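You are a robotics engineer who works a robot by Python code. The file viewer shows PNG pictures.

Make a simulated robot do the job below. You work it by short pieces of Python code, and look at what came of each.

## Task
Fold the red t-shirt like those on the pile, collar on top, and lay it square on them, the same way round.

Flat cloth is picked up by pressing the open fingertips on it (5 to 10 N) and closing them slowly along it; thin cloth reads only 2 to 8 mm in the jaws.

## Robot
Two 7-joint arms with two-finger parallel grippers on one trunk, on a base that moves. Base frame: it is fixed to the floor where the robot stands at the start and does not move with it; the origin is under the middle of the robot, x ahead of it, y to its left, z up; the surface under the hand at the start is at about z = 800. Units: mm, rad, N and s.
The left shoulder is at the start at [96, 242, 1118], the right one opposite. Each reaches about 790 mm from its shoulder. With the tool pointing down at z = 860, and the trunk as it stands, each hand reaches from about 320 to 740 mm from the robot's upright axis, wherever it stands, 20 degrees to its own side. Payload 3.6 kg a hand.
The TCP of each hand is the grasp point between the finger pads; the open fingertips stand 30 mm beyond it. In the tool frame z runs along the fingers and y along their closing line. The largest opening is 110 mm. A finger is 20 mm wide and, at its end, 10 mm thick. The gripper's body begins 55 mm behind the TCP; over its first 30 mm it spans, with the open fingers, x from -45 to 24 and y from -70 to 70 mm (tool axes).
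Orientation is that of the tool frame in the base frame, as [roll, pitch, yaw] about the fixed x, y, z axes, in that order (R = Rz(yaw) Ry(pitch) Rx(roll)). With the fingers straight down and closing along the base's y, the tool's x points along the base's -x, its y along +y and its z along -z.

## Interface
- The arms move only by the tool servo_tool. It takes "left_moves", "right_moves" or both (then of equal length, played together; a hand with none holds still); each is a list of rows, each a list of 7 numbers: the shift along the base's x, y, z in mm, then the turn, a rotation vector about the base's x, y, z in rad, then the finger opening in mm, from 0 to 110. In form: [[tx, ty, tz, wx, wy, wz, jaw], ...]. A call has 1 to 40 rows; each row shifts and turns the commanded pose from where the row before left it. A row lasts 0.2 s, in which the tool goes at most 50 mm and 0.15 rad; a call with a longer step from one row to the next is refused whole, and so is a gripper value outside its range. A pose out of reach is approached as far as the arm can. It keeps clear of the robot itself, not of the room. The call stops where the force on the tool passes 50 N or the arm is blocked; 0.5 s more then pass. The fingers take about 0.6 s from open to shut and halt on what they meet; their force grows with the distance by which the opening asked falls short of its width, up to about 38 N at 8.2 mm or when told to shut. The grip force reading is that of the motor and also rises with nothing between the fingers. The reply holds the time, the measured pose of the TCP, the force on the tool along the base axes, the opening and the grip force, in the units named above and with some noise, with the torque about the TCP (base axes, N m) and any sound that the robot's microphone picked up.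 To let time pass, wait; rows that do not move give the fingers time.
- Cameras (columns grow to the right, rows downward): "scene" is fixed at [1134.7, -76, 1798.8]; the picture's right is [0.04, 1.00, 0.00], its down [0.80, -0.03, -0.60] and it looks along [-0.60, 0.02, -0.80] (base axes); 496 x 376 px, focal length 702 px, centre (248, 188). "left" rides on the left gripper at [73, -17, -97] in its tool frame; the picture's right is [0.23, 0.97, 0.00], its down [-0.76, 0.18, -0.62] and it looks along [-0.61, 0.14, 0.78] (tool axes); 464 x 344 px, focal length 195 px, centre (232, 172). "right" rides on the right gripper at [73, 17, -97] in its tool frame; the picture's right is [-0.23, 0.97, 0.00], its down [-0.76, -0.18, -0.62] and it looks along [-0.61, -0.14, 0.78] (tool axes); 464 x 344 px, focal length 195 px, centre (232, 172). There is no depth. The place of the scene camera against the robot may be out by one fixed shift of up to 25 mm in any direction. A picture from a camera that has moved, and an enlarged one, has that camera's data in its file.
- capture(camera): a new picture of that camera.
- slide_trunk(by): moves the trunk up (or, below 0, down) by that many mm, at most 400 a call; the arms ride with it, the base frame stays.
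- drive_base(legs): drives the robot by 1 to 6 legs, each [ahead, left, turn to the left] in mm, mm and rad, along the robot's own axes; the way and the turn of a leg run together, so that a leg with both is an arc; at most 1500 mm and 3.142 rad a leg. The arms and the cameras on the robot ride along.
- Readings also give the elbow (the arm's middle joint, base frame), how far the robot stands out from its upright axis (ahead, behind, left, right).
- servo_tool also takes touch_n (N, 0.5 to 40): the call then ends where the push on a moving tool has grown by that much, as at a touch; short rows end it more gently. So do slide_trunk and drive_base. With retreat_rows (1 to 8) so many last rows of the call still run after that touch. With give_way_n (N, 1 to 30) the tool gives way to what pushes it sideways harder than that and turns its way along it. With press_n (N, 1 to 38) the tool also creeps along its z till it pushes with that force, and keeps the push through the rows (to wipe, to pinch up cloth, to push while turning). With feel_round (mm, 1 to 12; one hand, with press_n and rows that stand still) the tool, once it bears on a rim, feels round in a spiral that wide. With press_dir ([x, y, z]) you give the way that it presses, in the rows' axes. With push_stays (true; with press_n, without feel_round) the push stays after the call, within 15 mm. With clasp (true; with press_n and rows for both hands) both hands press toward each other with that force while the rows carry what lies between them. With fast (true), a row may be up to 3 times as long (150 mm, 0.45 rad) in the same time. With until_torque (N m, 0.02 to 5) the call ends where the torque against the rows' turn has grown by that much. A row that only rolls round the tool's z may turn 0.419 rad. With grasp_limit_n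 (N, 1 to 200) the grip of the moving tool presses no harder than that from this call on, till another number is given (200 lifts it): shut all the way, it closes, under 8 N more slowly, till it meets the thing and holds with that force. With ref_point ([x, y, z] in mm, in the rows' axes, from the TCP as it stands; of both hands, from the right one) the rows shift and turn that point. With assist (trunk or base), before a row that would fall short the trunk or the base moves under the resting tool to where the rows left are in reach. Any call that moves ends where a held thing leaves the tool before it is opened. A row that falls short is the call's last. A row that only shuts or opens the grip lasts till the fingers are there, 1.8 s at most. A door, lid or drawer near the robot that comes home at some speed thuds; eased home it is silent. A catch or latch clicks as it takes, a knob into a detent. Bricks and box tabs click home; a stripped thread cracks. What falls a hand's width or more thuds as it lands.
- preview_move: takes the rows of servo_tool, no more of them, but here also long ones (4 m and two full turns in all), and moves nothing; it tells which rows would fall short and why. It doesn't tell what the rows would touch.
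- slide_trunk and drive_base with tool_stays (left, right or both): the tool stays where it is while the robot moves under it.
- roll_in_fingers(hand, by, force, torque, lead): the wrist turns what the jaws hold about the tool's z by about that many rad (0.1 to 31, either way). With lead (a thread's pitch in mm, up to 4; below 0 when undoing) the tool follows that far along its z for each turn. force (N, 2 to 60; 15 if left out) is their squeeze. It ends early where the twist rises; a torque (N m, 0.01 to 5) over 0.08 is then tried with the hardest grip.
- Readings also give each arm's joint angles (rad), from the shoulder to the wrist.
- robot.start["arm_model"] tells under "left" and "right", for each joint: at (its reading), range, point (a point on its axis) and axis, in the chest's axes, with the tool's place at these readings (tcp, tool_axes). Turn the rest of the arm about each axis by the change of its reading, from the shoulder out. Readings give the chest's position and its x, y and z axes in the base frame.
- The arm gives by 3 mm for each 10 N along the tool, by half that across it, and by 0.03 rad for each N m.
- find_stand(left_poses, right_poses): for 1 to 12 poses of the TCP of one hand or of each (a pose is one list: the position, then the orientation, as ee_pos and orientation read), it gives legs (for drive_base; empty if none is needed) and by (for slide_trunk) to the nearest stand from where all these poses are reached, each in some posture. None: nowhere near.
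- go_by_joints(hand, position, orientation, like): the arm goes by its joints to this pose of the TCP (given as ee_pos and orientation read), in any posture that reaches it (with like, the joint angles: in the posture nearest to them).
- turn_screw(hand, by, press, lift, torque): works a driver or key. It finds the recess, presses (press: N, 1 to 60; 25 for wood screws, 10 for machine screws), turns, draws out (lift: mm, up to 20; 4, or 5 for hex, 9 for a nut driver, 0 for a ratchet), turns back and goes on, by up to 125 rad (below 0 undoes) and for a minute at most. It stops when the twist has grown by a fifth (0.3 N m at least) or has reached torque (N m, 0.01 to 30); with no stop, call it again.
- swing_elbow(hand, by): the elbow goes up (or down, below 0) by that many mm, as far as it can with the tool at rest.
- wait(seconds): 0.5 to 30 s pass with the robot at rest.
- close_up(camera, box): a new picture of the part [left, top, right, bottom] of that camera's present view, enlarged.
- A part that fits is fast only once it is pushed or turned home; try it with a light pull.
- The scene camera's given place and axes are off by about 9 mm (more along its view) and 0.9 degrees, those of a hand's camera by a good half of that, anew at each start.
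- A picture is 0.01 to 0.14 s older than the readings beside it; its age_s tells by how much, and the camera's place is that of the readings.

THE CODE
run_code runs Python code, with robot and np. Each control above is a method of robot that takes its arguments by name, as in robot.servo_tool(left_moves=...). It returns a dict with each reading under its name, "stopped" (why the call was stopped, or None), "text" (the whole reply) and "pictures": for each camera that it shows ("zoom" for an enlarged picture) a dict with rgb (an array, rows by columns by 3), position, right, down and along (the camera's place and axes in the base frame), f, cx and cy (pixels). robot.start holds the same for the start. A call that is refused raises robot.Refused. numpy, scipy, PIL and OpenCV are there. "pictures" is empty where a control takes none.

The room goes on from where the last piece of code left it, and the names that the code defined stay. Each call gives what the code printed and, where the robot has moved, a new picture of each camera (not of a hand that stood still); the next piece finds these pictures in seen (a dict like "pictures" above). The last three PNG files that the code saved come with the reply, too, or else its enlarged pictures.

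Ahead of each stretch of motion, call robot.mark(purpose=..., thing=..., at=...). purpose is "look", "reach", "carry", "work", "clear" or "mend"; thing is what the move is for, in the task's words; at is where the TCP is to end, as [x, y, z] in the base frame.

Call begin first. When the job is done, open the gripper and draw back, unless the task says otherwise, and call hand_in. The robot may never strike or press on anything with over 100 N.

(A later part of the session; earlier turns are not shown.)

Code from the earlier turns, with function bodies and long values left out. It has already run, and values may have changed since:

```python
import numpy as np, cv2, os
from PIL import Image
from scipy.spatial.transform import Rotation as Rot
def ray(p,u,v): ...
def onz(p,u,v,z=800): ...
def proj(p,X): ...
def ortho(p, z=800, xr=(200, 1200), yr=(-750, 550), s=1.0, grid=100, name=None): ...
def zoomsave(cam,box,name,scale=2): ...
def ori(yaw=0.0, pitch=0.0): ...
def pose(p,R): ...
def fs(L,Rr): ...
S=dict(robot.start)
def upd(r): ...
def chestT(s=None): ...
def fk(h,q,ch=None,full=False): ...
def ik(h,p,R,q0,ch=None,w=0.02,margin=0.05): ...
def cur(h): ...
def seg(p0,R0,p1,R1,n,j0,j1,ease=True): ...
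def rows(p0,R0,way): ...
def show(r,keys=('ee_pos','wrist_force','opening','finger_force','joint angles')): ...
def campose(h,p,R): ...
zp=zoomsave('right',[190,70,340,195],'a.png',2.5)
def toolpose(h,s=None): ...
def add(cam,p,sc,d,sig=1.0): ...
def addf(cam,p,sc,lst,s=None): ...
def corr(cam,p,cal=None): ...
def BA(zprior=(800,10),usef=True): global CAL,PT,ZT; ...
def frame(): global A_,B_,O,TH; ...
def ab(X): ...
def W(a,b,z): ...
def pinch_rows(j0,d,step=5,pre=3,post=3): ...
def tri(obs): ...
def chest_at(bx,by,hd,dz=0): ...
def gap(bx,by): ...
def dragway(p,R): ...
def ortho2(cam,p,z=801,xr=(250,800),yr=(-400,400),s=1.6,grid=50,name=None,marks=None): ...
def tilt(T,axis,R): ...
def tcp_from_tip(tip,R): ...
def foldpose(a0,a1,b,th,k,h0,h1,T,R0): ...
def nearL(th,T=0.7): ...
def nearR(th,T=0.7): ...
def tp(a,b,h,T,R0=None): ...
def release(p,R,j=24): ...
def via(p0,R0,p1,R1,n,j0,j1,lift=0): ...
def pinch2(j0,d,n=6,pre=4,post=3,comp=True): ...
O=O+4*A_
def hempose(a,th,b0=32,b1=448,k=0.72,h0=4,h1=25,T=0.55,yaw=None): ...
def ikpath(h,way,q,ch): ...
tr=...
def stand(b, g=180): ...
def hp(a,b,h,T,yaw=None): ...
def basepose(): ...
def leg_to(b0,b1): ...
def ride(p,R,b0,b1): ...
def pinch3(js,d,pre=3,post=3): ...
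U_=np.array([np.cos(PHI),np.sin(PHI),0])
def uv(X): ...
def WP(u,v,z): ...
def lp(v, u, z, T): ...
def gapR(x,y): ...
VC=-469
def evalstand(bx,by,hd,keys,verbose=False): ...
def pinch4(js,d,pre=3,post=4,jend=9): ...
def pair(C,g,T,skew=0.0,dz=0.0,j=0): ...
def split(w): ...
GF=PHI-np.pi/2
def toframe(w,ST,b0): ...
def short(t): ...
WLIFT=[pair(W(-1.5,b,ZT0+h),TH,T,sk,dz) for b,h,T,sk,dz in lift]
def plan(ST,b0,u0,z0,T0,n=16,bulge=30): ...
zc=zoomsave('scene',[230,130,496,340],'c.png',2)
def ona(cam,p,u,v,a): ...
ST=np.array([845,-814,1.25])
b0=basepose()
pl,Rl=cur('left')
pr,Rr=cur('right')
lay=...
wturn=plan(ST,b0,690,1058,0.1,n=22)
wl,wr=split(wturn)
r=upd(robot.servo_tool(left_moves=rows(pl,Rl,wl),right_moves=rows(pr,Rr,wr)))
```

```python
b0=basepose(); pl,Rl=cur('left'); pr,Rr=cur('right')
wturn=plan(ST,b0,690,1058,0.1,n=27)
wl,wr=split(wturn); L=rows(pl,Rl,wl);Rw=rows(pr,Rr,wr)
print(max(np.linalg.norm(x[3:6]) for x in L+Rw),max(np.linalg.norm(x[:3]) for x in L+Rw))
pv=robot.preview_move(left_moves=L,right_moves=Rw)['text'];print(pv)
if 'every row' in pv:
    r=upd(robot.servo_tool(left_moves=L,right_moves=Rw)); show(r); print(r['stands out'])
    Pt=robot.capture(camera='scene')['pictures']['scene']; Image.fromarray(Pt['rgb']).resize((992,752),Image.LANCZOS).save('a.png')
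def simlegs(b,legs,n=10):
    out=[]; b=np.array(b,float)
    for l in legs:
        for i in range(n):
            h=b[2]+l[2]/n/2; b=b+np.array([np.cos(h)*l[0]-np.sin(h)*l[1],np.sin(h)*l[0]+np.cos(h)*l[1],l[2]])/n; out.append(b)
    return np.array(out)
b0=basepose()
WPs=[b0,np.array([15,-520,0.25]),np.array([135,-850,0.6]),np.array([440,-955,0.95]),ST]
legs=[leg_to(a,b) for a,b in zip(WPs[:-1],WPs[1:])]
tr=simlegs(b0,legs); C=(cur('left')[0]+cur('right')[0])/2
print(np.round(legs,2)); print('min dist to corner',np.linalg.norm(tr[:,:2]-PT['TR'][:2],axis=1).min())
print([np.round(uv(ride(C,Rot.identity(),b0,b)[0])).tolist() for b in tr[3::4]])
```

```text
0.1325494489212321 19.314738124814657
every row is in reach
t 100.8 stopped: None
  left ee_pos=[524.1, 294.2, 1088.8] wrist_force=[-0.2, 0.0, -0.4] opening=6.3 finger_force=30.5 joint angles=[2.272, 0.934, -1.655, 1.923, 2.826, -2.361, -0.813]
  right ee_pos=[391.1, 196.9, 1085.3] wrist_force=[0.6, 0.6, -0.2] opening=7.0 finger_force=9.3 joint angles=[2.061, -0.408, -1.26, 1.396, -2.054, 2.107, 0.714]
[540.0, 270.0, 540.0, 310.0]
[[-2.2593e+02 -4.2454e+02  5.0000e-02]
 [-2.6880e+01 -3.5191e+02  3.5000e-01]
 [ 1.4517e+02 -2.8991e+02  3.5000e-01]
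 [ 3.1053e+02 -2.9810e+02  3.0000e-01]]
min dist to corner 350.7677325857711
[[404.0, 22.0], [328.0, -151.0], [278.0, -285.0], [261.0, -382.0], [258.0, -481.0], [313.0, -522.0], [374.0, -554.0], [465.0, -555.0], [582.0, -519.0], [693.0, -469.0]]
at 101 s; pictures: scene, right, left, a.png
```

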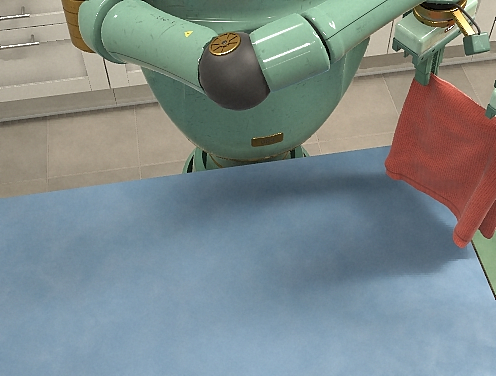

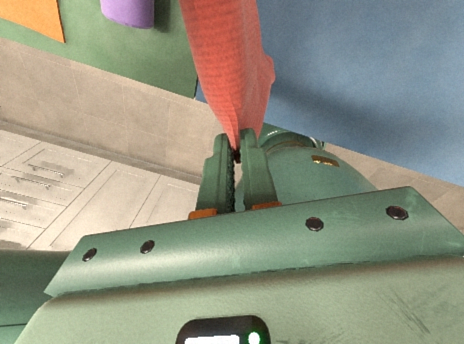

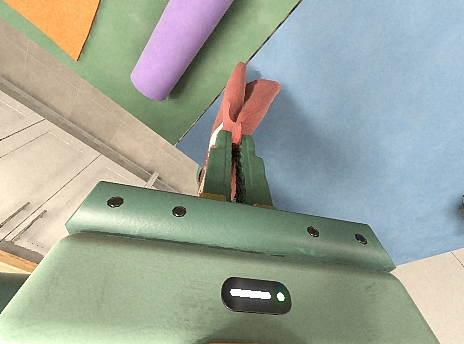

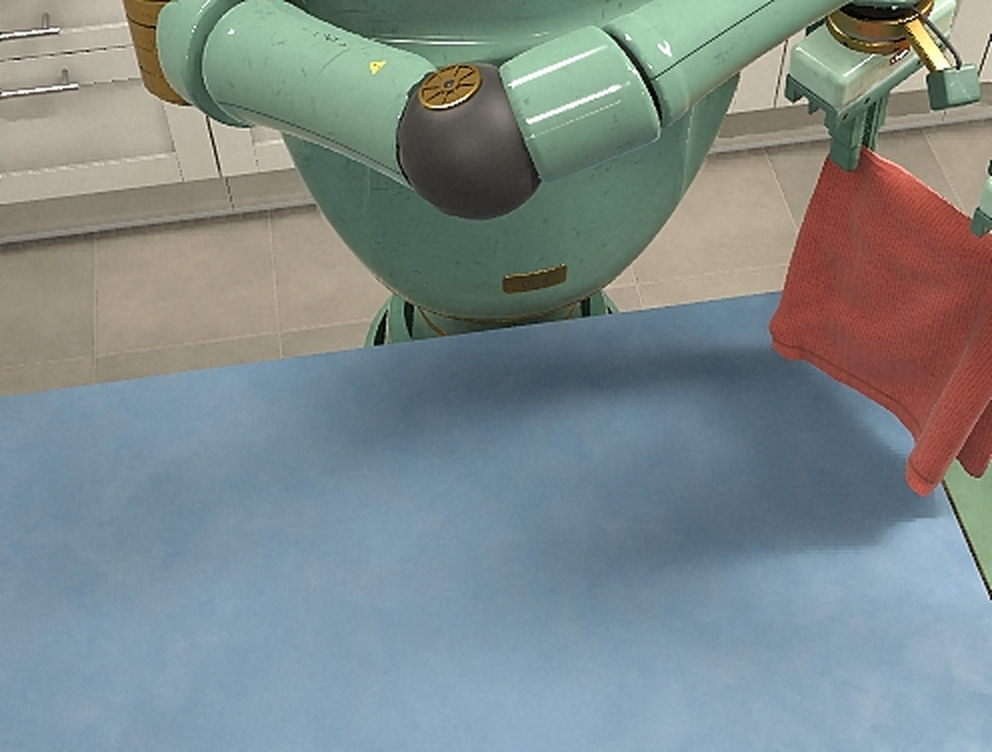

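```python
za2=zoomsave('left',[110,20,350,200],'a.png',2)
zb2=zoomsave('right',[110,20,350,200],'b.png',2)
zb3=zoomsave('right',[195,115,275,175],'c.png',2)
```

```text
at 103 s; pictures: a.png, b.png, c.png
```

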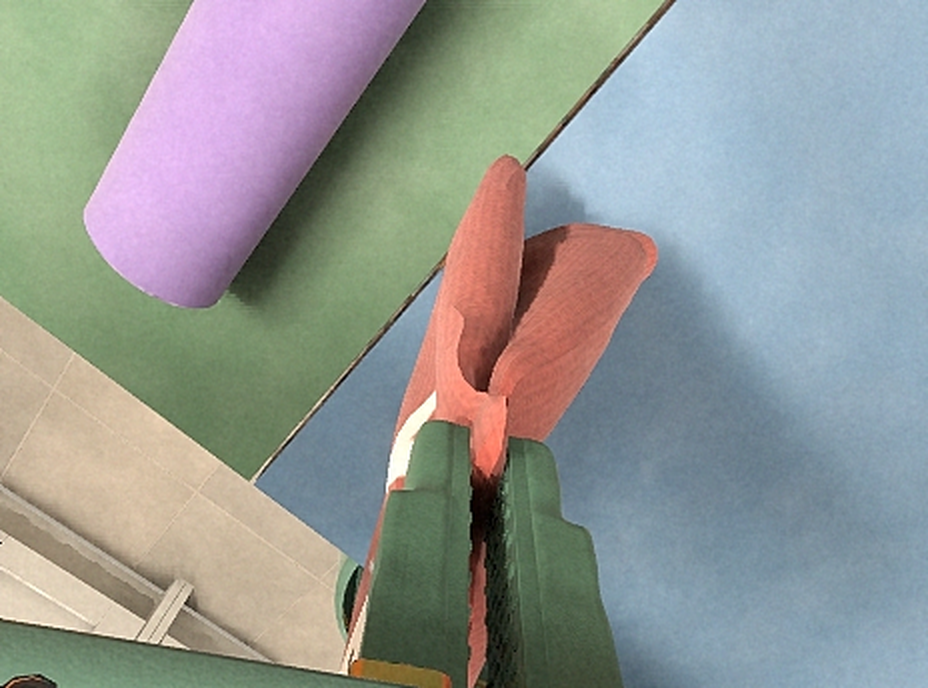

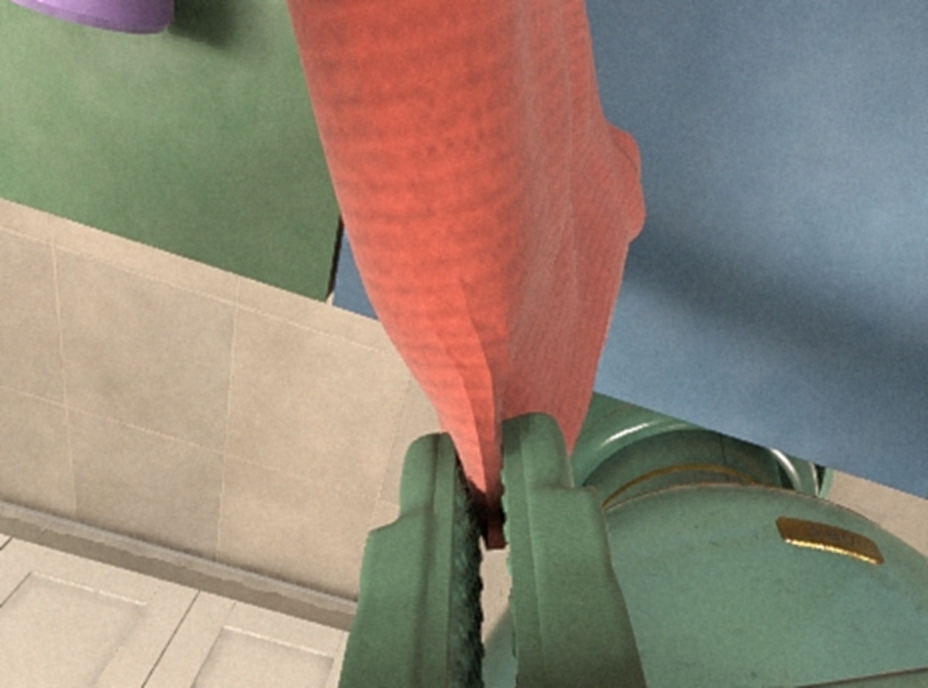

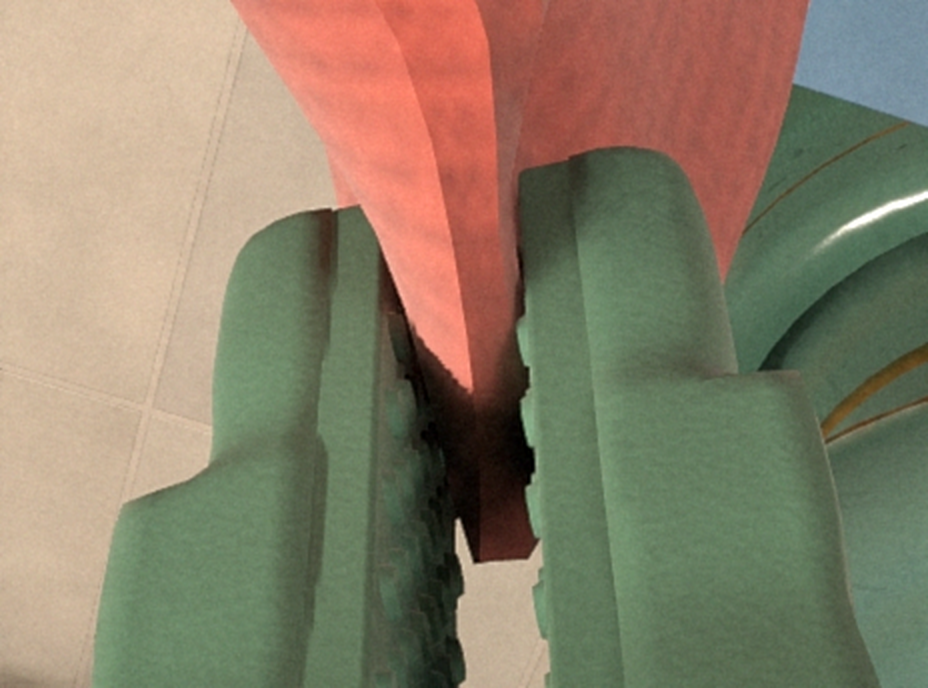

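```python
r=upd(robot.servo_tool(right_moves=[[0,0,0,0,0,0,0]]*2,grasp_limit_n=36)); show(r)
zb3=zoomsave('right',[195,115,275,175],'c.png',2)
```

```text
t 103.3 stopped: None
  left ee_pos=[524.2, 294.3, 1089.0] wrist_force=[-0.1, 0.0, -0.3] opening=6.3 finger_force=30.8 joint angles=[2.272, 0.934, -1.655, 1.923, 2.826, -2.361, -0.813]
  right ee_pos=[391.0, 197.3, 1084.8] wrist_force=[0.2, 0.5, 0.0] opening=7.0 finger_force=9.9 joint angles=[2.058, -0.408, -1.26, 1.396, -2.056, 2.105, 0.714]
at 103 s; pictures: scene, c.png
```

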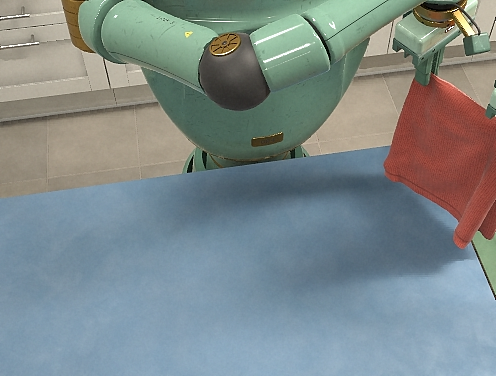

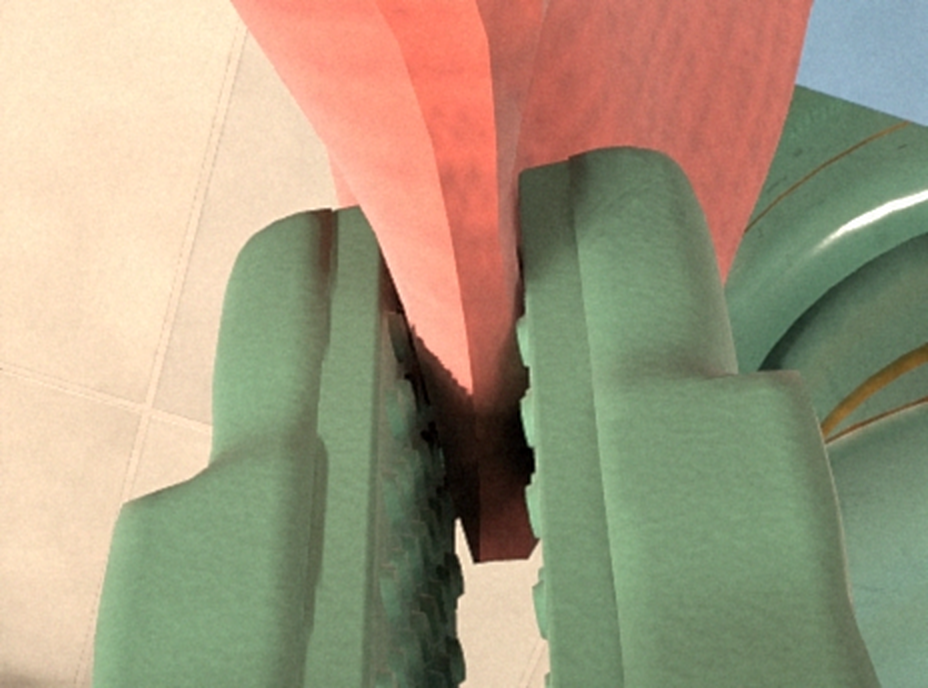

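```python
b0=basepose()
WPs=[b0,np.array([20,-520,0.05]),np.array([135,-850,0.35]),np.array([440,-950,0.85]),ST]
legs=[leg_to(a,b) for a,b in zip(WPs[:-1],WPs[1:])]
tr=simlegs(b0,legs); C=(cur('left')[0]+cur('right')[0])/2
print('min dist to corner',np.linalg.norm(tr[:,:2]-PT['TR'][:2],axis=1).min())
print([np.round(uv(ride(C,Rot.identity(),b0,b)[0])).tolist() for b in tr[3::4]])
r=upd(robot.drive_base(legs=legs[:2])); show(r); print(basepose())
zb3=zoomsave('right',[195,115,275,175],'c.png',1.5)
for h,n in(('left','a.png'),('right','b.png')):
    ortho2(h,robot.capture(camera=h)['pictures'][h],z=0,xr=(-600,1800),yr=(-2000,400),s=0.4,grid=200,name=n)
```

```text
min dist to corner 346.1515937962777
[[437.0, -10.0], [379.0, -211.0], [340.0, -357.0], [337.0, -452.0], [345.0, -546.0], [385.0, -563.0], [427.0, -571.0], [501.0, -559.0], [601.0, -522.0], [693.0, -469.0]]
t 108.4 stopped: None
  left ee_pos=[467.0, -438.0, 1089.9] wrist_force=[-0.2, 0.1, -0.6] opening=6.3 finger_force=30.4 joint angles=[2.274, 0.934, -1.655, 1.922, 2.829, -2.365, -0.815]
  right ee_pos=[348.4, -552.5, 1085.4] wrist_force=[-0.2, 0.6, 0.2] opening=7.0 finger_force=9.4 joint angles=[2.061, -0.41, -1.26, 1.391, -2.056, 2.108, 0.719]
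[ 1.381e+02 -8.416e+02  3.430e-01]
at 109 s; pictures: scene, right, left, c.png, a.png, b.png
```

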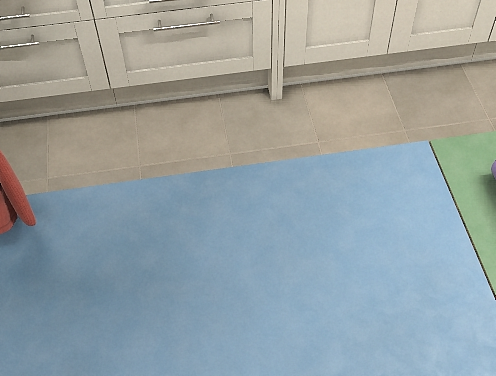

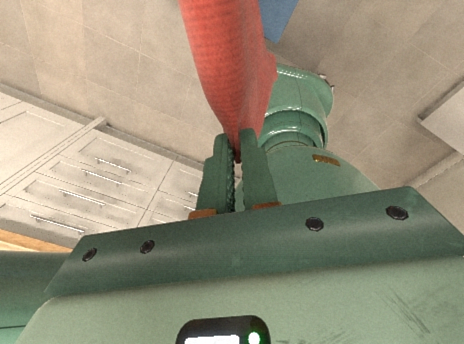

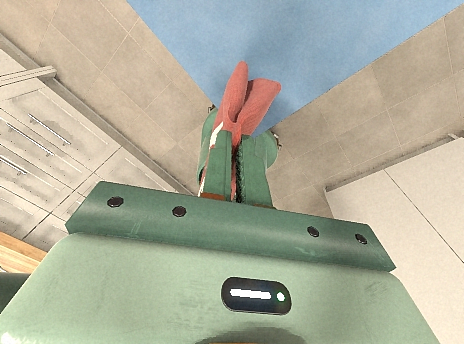

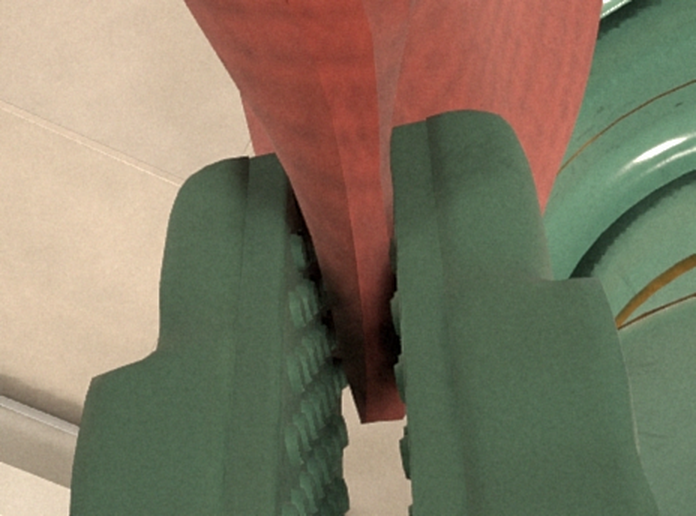

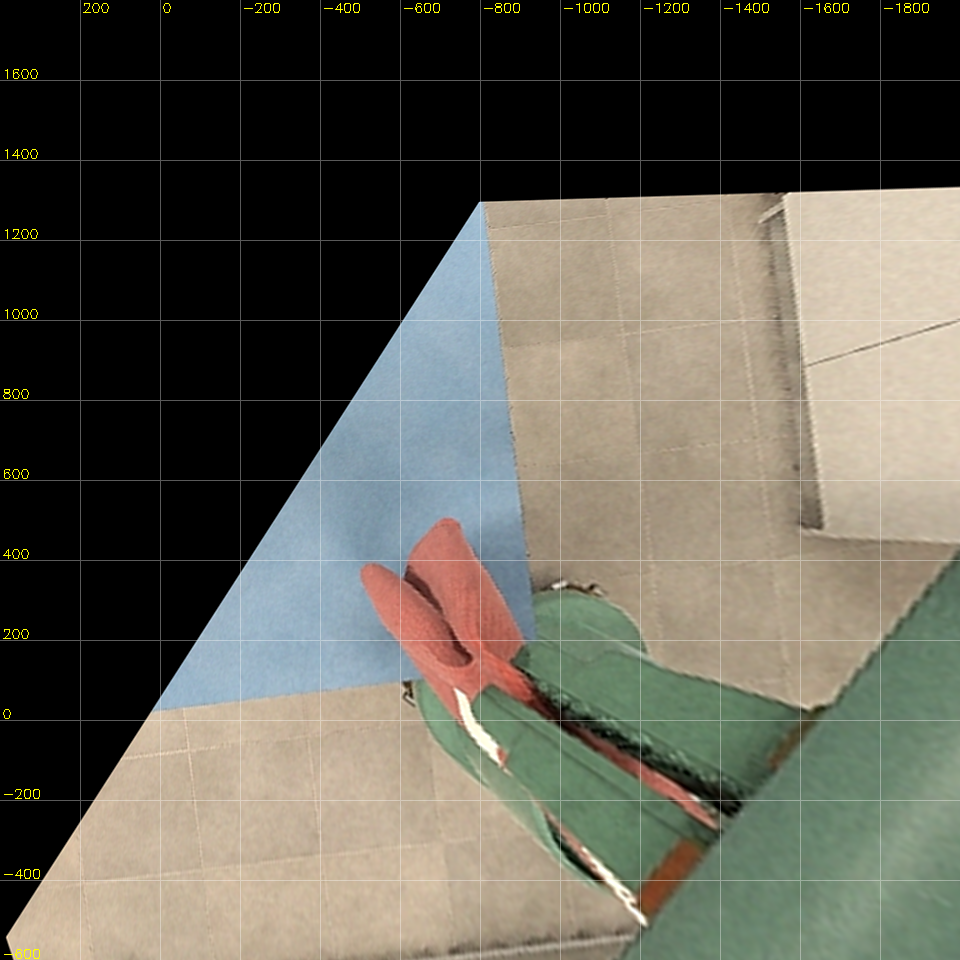

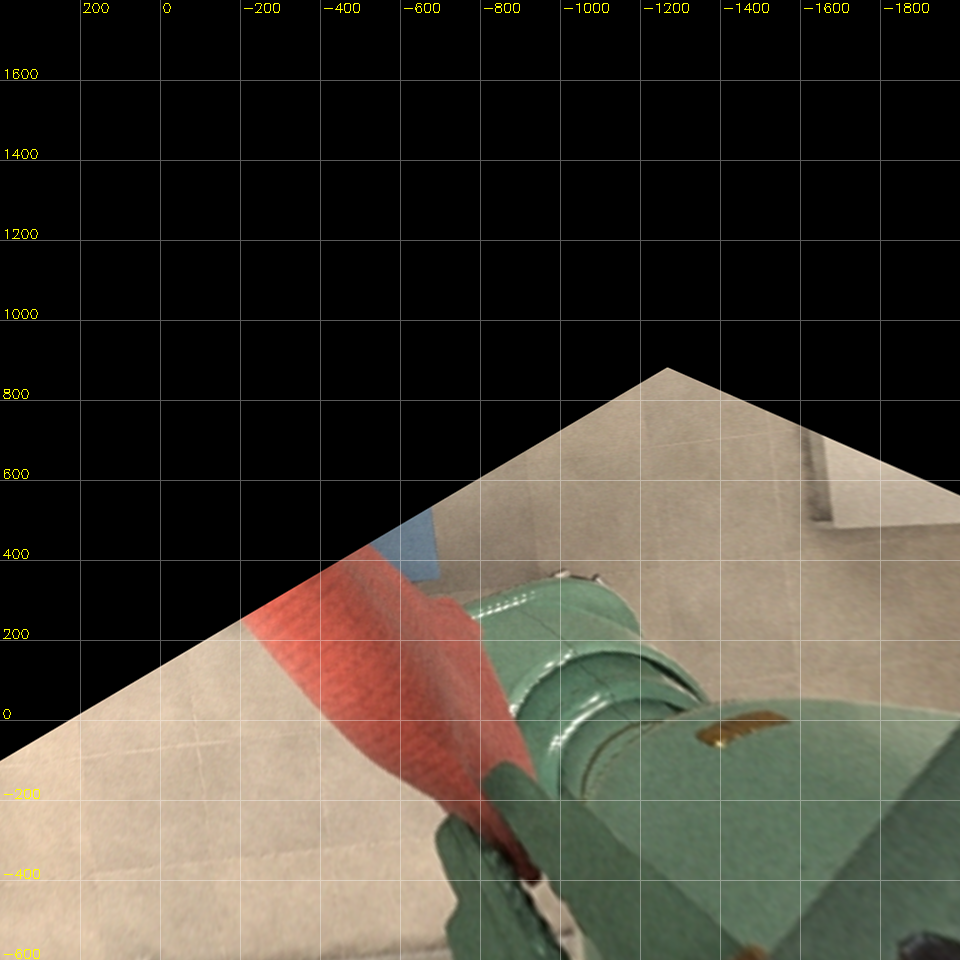

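```python
b0=basepose(); STA=ST-np.r_[U_[:2]*50,0]
legs=[leg_to(b0,np.array([430,-950,0.85])),leg_to(np.array([430,-950,0.85]),STA)]
robot.mark(purpose='carry',thing='folded red t-shirt to the pile',at=[float(x) for x in pair(WP(932,VC,850),GF,0.55)[0][0]])
r=upd(robot.drive_base(legs=legs)); show(r); print(basepose(),STA)
for h in('left','right'):
    p,R=cur(h); t=p+30*R.as_matrix()[:,2]; print(h,uv(t),t[2],S[h+'_orientation'])
za=zoomsave('left',[170,20,464,238],'a.png',2.5)
zb=zoomsave('right',[170,0,464,218],'b.png',2.5)
zc=zoomsave('scene',[0,200,200,376],'c.png',2)
```

```text
t 116.5 stopped: None
  left ee_pos=[668.5, -312.8, 1090.2] wrist_force=[-0.1, -0.4, -0.4] opening=6.3 finger_force=30.7 joint angles=[2.274, 0.934, -1.653, 1.922, 2.829, -2.365, -0.817]
  right ee_pos=[687.1, -476.4, 1085.6] wrist_force=[-0.4, 0.5, -0.1] opening=6.6 finger_force=9.5 joint angles=[2.061, -0.41, -1.26, 1.391, -2.056, 2.11, 0.719]
[ 786.4   -819.9      1.257] [ 795.31327232 -819.58829961    1.25      ]
left [ 626.42836274 -385.63065873] 1060.3428112500076 [-3.044, 0.002, 1.688]
right [ 626.50797123 -550.37461079] 1055.7550559649026 [-3.04, 0.005, 1.688]
at 118 s; pictures: scene, right, left, a.png, b.png, c.png
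```

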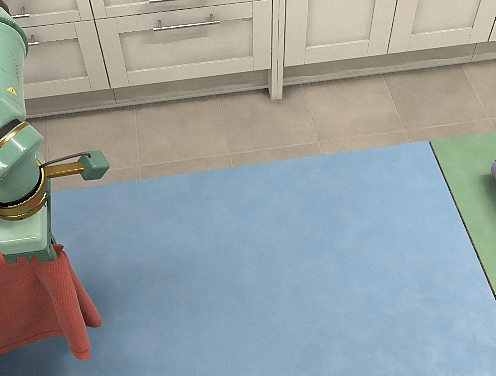

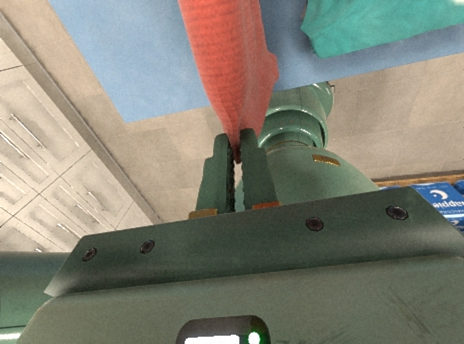

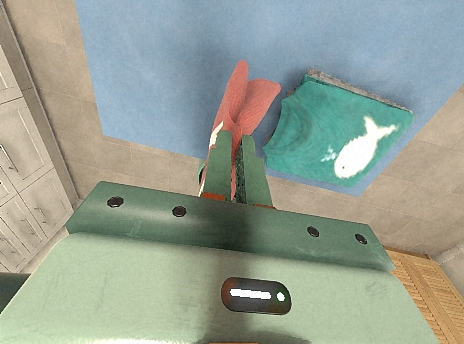

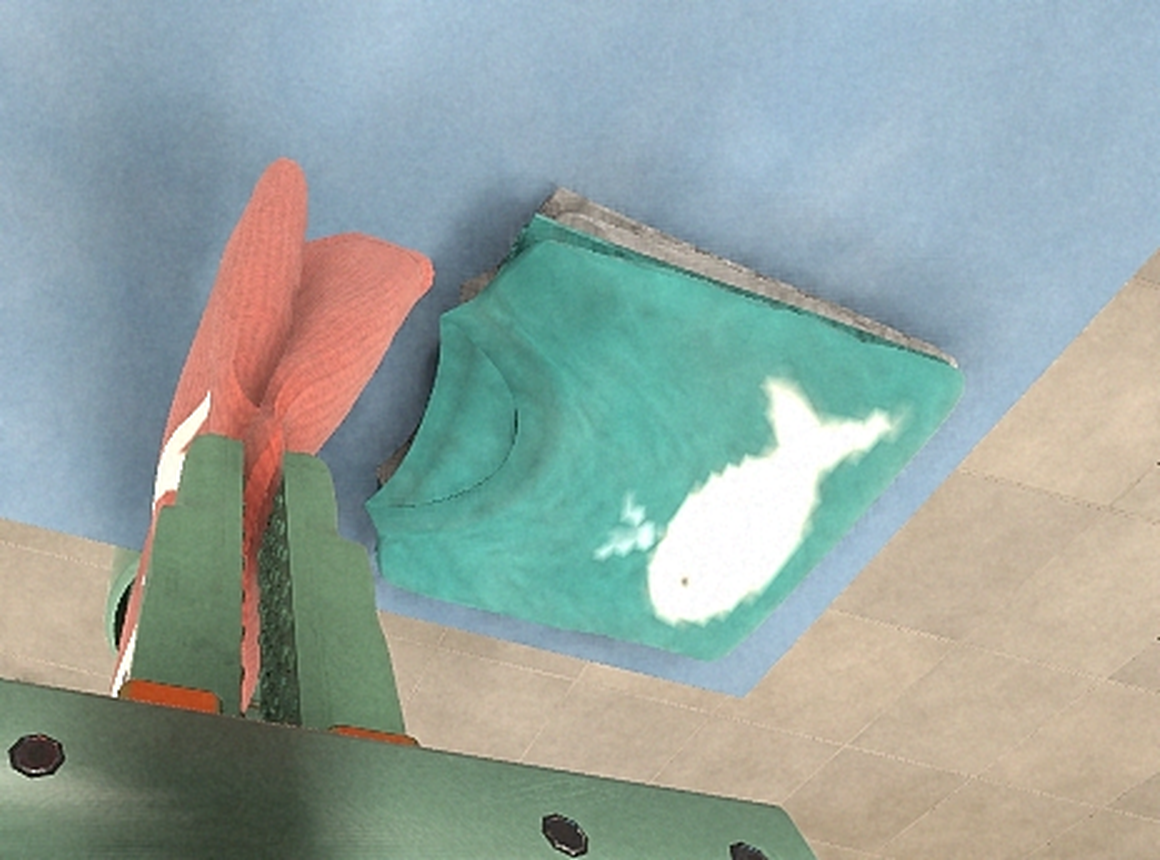

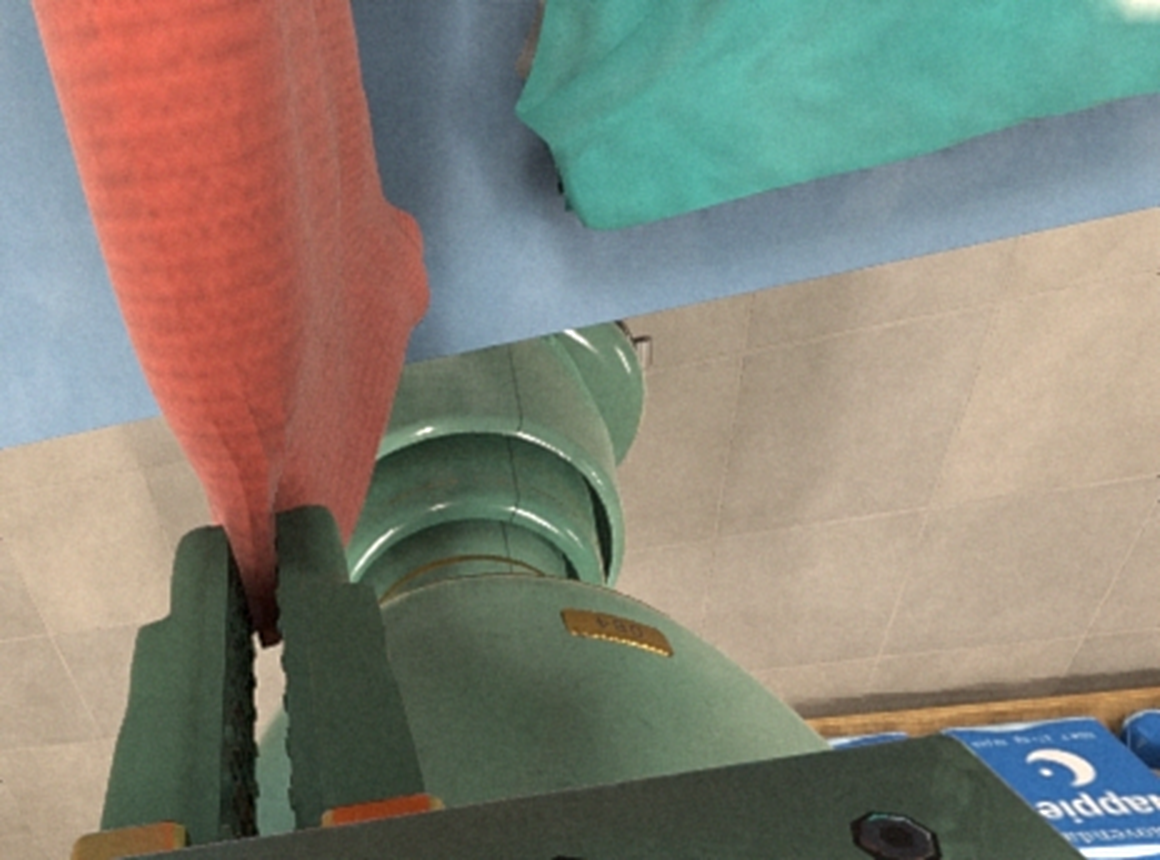

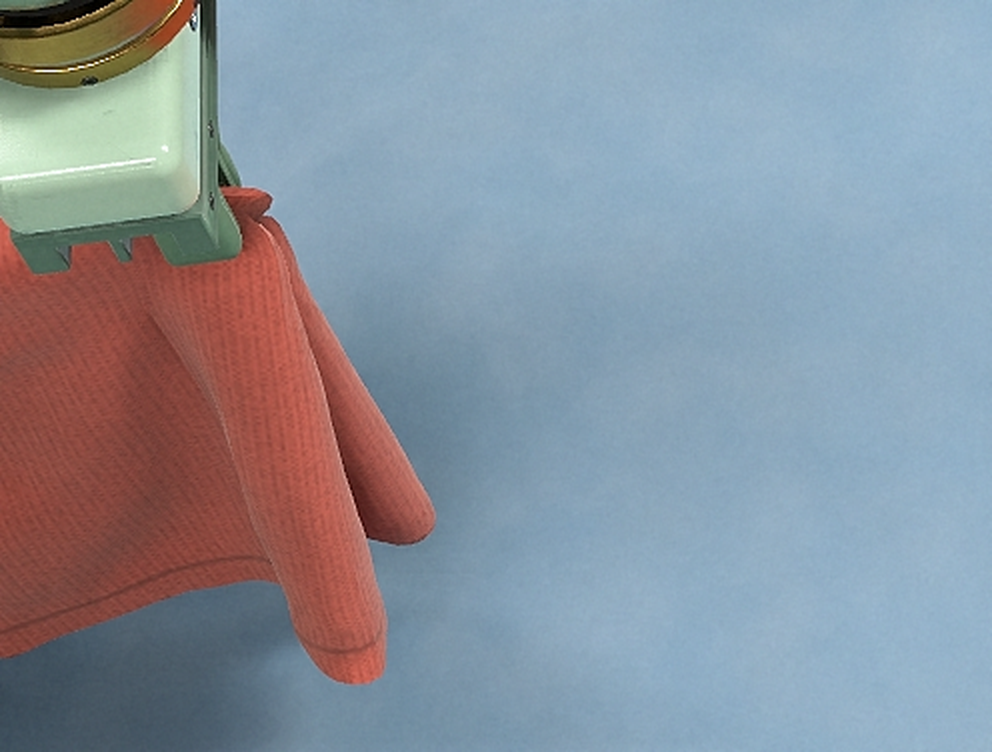

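```python
P8=dict(seen);S8=dict(S); za8,zb8=za,zb
def U3(X): return np.round(np.r_[uv(X),X[2]],1)
cl=corr('left',za)
for n,(u,v),z in [('pc1',(440,316),826),('pc2',(364,506),826),('psh',(545,240),827),('pshR',(385,580),824),('far L',(965,372),824),('far R',(712,662),824),('TFR',(745,697),798.5),('pgh',(560,187),802),('eye',(684,581),830),('tail',(772,378),830)]:
    print(n,U3(onz(cl,u/2.5,v/2.5,z)), 'before',U3(PT[n]) if n in PT else '')
cr=corr('right',zb)
for n,(u,v),z in [('pc2',(514,110),826),('pshR',(590,227),824),('side',(1100,105),824),('tedge',(1100,218),798.5),('tedge',(10,448),798.5)]:
    print('R',n,U3(onz(cr,u/2.5,v/2.5,z)))
print('table right edge v',uv(PT['TR']),uv(PT['TFR']))
for n,l,s in [('eye',(684,581),(594,652)),('tail',(772,378),(762,416)),('pc1',(440,316),(355,196)),('pc2',(364,506),(171,447))]:
    X,e=tri([('left',za,l[0]/2.5,l[1]/2.5),('right',zp,s[0]/2.5,s[1]/2.5)]); print('tri',n,U3(X),e)
for n,l,s in [('hem corner',(432,272),(360,684)),('shoulder corner',(287,159),(430,530))]:
    X,e=tri([('left',za,l[0]/2.5,l[1]/2.5),('scene',zc,s[0]/2,s[1]/2)]); print('tri',n,U3(X),e)
box=[WP(708,-372,0),WP(958,-372,0),WP(958,-572,0),WP(708,-572,0),WP(708,-372,0)]
ortho2('left',za,z=827,xr=(620,1060),yr=(-560,-190),s=2.2,name='a.png',marks=[box]);
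```

```text
pc1 [ 703.8 -406.5  826. ] before [ 706.1 -411.6  827.8]
pc2 [ 703.4 -515.8  826. ] before [ 706.9 -520.4  826. ]
psh [ 734.8 -363.5  827. ] before [ 736.7 -370.4  828.1]
pshR [ 732.6 -562.4  824. ] before 
far L [ 946.3 -368.1  824. ] before 
far R [ 945.9 -562.   824. ] before 
TFR [1006.4 -601.   798.5] before [1015.7 -613.2  798.1]
pgh [ 738.5 -345.5  802. ] before [ 742.5 -351.3  801.1]
eye [ 891.1 -508.6  830. ] before [ 872.1 -493.6  863.5]
tail [ 862.5 -392.1  830. ] before [ 869.7 -400.3  828.1]
R pc2 [ 713.7 -514.   826. ]
R pshR [ 742.2 -559.2  824. ]
R side [ 909.1 -558.2  824. ]
R tedge [ 942.6 -605.3  798.5]
R tedge [ 455.7 -607.4  798.5]
table right edge v [ 323.50197714 -608.47455471] [1015.71957454 -613.19334754]
tri eye [ 848.6 -476.8  888. ] [0.5, 0.6]
tri tail [ 831.3 -381.2  877.2] [0.9, 1.1]
tri pc1 [ 695.7 -397.3  860.8] [0.6, 0.9]
tri pc2 [ 695.9 -497.8  858.4] [0.4, 0.7]
tri hem corner [ 684.7 -382.   867.5] [2.8, 4.0]
tri shoulder corner [ 616.4 -362.5  836.3] [3.0, 4.0]
at 118 s; pictures: a.png
```

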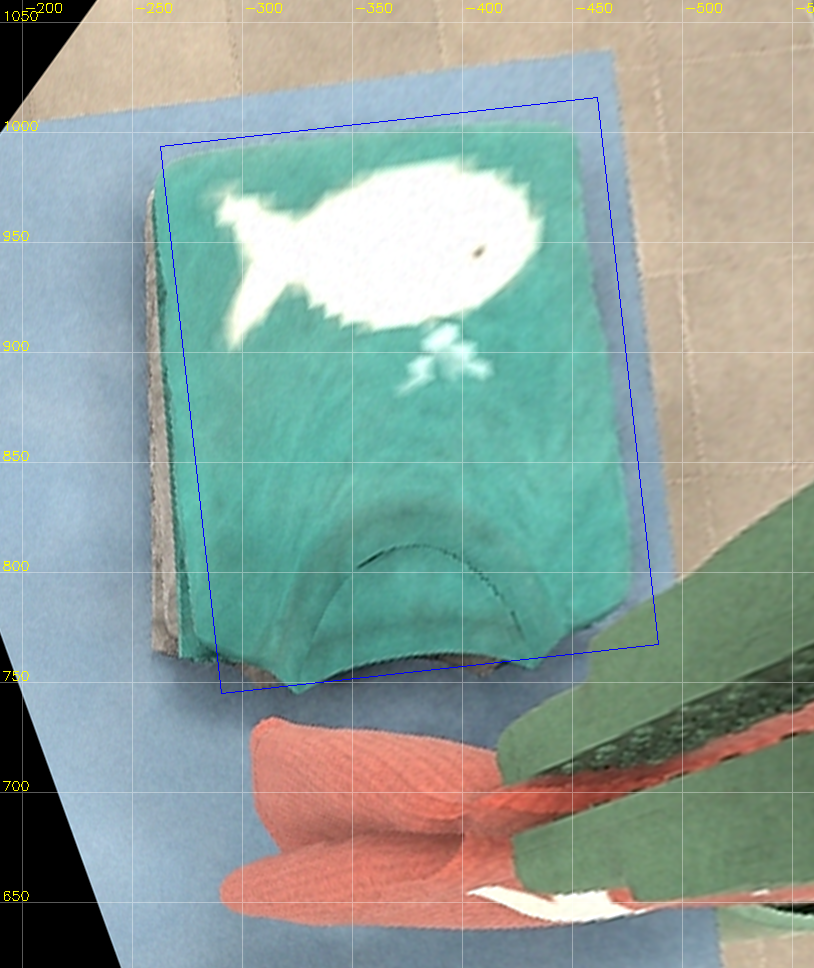

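```python
VC=-462
def PP(u,z,T,sk=0,dz=0,j=0,v=None): return pair(WP(u,VC if v is None else v,z),GF,T,sk,dz,j)
st1=[PP(627,1053,.1,0,-2.3,v=-467.5),PP(630,1044,.11,0,-2.3,v=-466.5),PP(635,1034,.12,0,-2.3,v=-465.5),PP(643,1024,.13,0,-2.3,v=-464.5),PP(653,1015,.14,0,-2.3,v=-463.5),PP(664,1008,.15,0,-2.3),PP(674,1004,.16,0,-2.3),PP(680,1003,.16,0,-2.3)]
mid=[PP(700,1003,.16,0,-2.3),PP(722,1003,.16,0,-2.3),PP(744,1003,.17,0,-2.3)]
st2=[PP(756,1003,.17,0,-2.3),PP(773,1001,.19,0,-2.3),PP(792,996,.21,-.3,-2.2),PP(811,987,.24,-.6,-2.1),PP(829,975,.27,-.9,-2),PP(846,961,.31,-1.2,-1.8),PP(862,945,.35,-1.5,-1.6),PP(877,929,.39,-1.7,-1.4),PP(891,912,.43,-1.9,-1.1),PP(903,896,.47,-2.1,-.8),PP(914,880,.5,-2.2,-.5),PP(923,866,.53,-2.3,-.2),PP(929,856,.55,-2.3,0),PP(932,851,.55,-2.3,0)]
rel=[PP(945,852,.55,j=20),PP(965,858,.52,j=22),PP(980,880,.45,j=22),PP(985,920,.35,j=22)]
b0=basepose(); pl,Rl=cur('left'); pr,Rr=cur('right')
def prev(w):
    wl,wr=split(w); return short(robot.preview_move(left_moves=rows(pl,Rl,wl),right_moves=rows(pr,Rr,wr))['text'])
print('arms only',prev(st1+mid+st2+rel))
for du in (50,64,80):
    STB=b0+np.r_[U_[:2]*du,0]
    print(du,prev(st1+toframe(st2+rel,STB,b0)))
```

```text
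arms only left hand would fall short: row 22, 23, 24, 26, 27 (row 22: joint 2 at its end (1 is at the shoulder); short by 15.0 mm and 0.017 rad
50 left hand would fall short: row 23, 24 (row 23: joint 2 at its end (1 is at the shoulder); short by 5.0 mm and 0.0 rad
64 left hand would fall short: row 24 (row 24: joint 2 at its end (1 is at the shoulder); short by 6.0 mm and 0.0 rad
80 every row is in reach
at 120 s; pictures: scene
```

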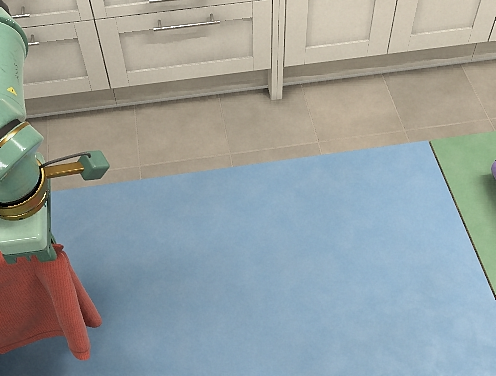

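```python
wl,wr=split(st1)
r=upd(robot.servo_tool(left_moves=rows(pl,Rl,wl),right_moves=rows(pr,Rr,wr))); show(r)
za=zoomsave('left',[130,0,424,218],'a.png',2)
zb=zoomsave('right',[130,0,424,218],'b.png',2)
zc=zoomsave('scene',[0,230,160,376],'c.png',2)
```

```text
t 122.5 stopped: None
  left ee_pos=[723.2, -300.1, 1034.9] wrist_force=[-0.2, -0.2, -0.6] opening=6.3 finger_force=30.4 joint angles=[2.108, 0.759, -1.649, 1.855, 2.646, -2.264, -0.801]
  right ee_pos=[741.2, -463.5, 1030.2] wrist_force=[-0.4, -0.1, -0.4] opening=6.6 finger_force=8.9 joint angles=[1.878, -0.204, -1.325, 1.653, -2.101, 1.998, 0.799]
at 123 s; pictures: scene, right, left, a.png, b.png, c.png
```

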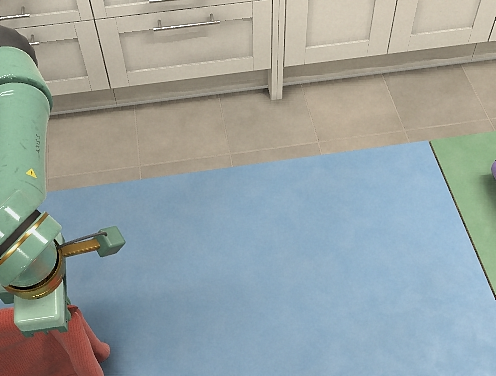

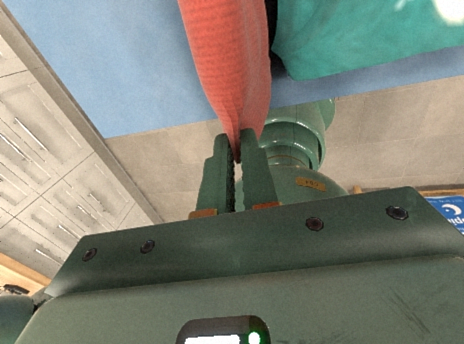

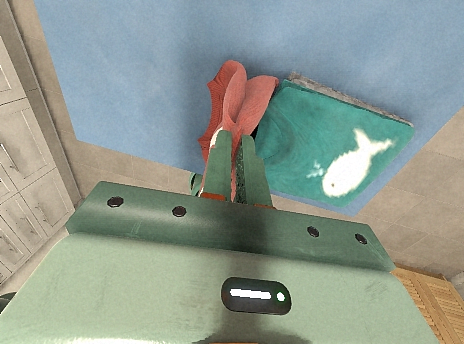

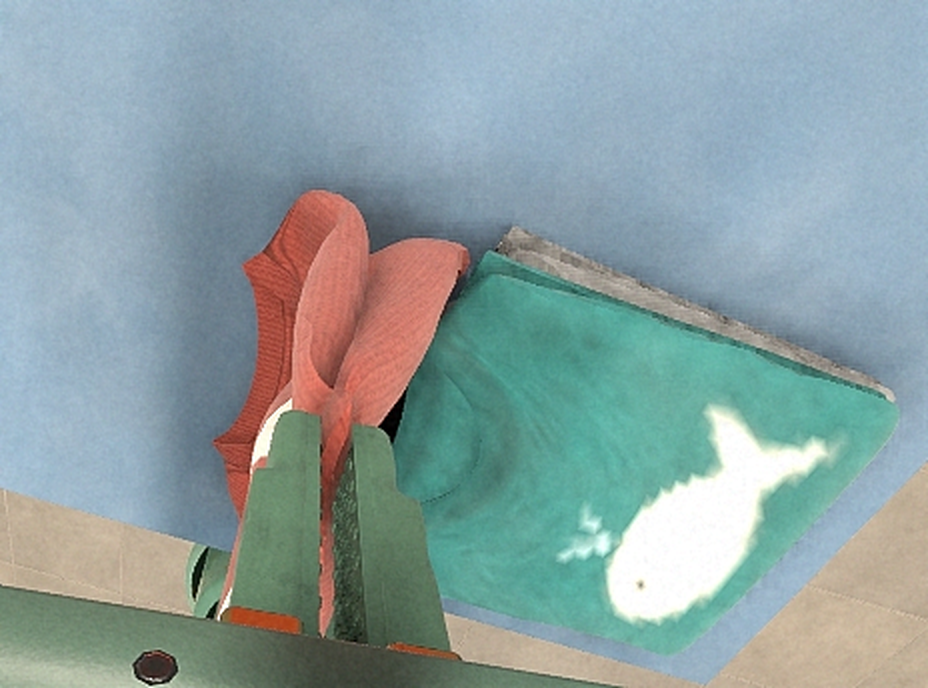

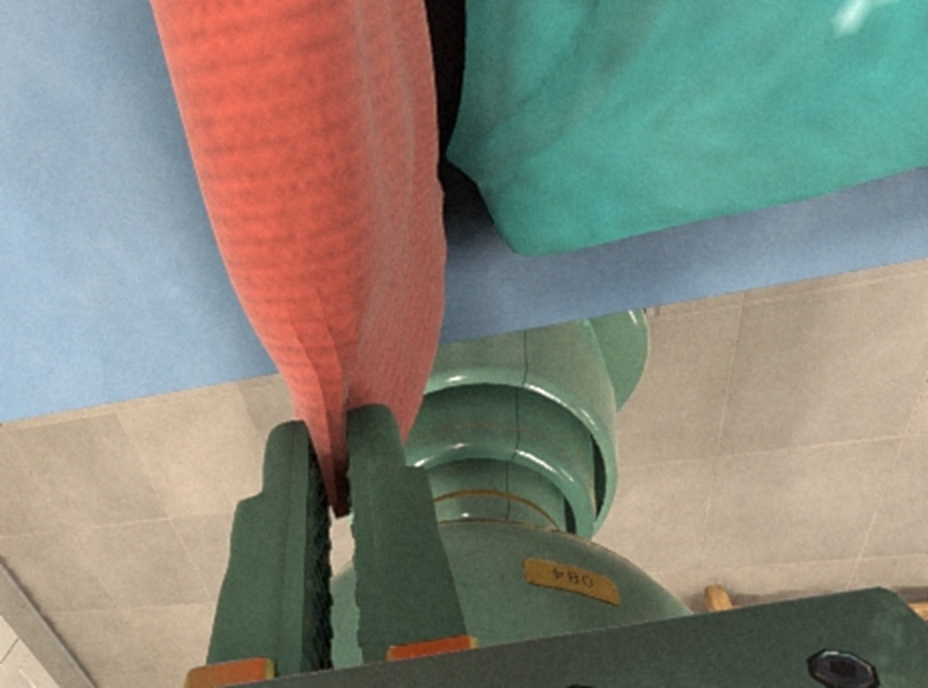

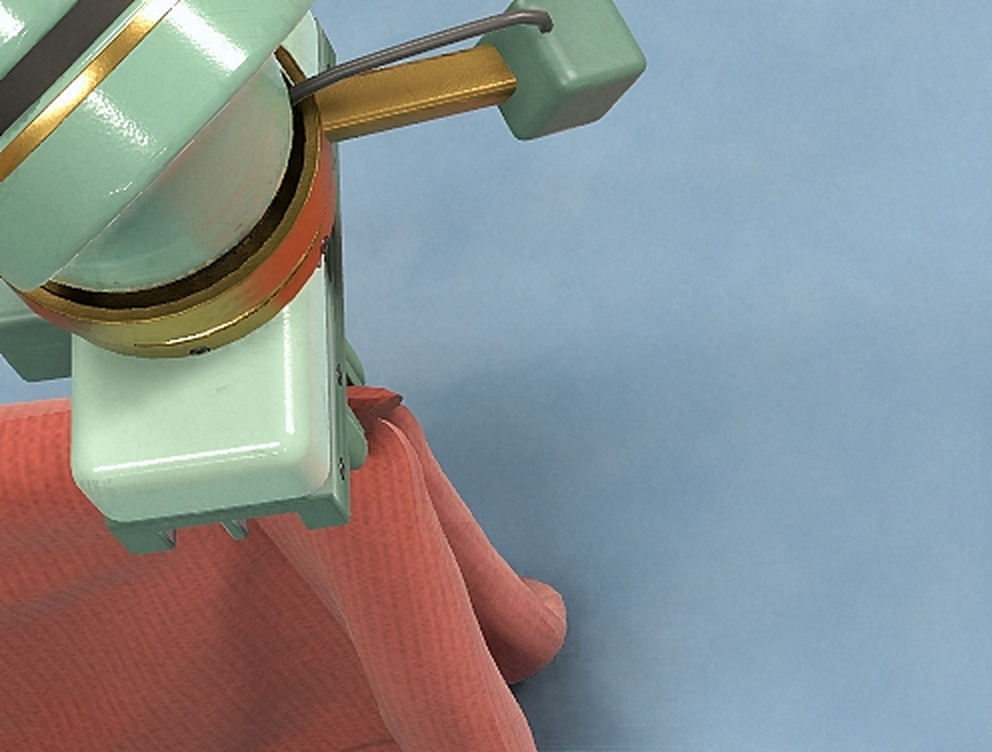

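```python
b0=basepose(); STB=b0+np.r_[U_[:2]*85,0]
r=upd(robot.drive_base(legs=[leg_to(b0,STB)])); show(r); print(basepose(),STB)
def tips():
    for h in('left','right'):
        p,R=cur(h); t=p+30*R.as_matrix()[:,2]; print(h,U3(t))
tips()
za=zoomsave('left',[130,0,424,218],'a.png',2)
zb=zoomsave('right',[130,0,424,218],'b.png',2)
ortho2('left',za,z=827,xr=(620,1060),yr=(-560,-190),s=2.2,name='c.png',marks=[[WP(704,-364,0),WP(950,-364,0),WP(950,-563,0),WP(704,-563,0),WP(704,-364,0)]]);
```

```text
t 125.1 stopped: None
  left ee_pos=[806.3, -290.8, 1035.0] wrist_force=[-0.3, -0.1, -0.4] opening=6.3 finger_force=29.8 joint angles=[2.11, 0.757, -1.651, 1.857, 2.648, -2.264, -0.799]
  right ee_pos=[825.2, -454.0, 1030.4] wrist_force=[-0.5, 0.3, -0.2] opening=6.6 finger_force=9.7 joint angles=[1.876, -0.202, -1.325, 1.656, -2.103, 1.997, 0.801]
[ 871.5   -810.1      1.257] [ 870.86743706 -810.39989067    1.257     ]
left [ 763.9 -379.1 1005.4]
right [ 764.6 -543.4 1000.8]
at 125 s; pictures: scene, right, left, a.png, b.png, c.png
```

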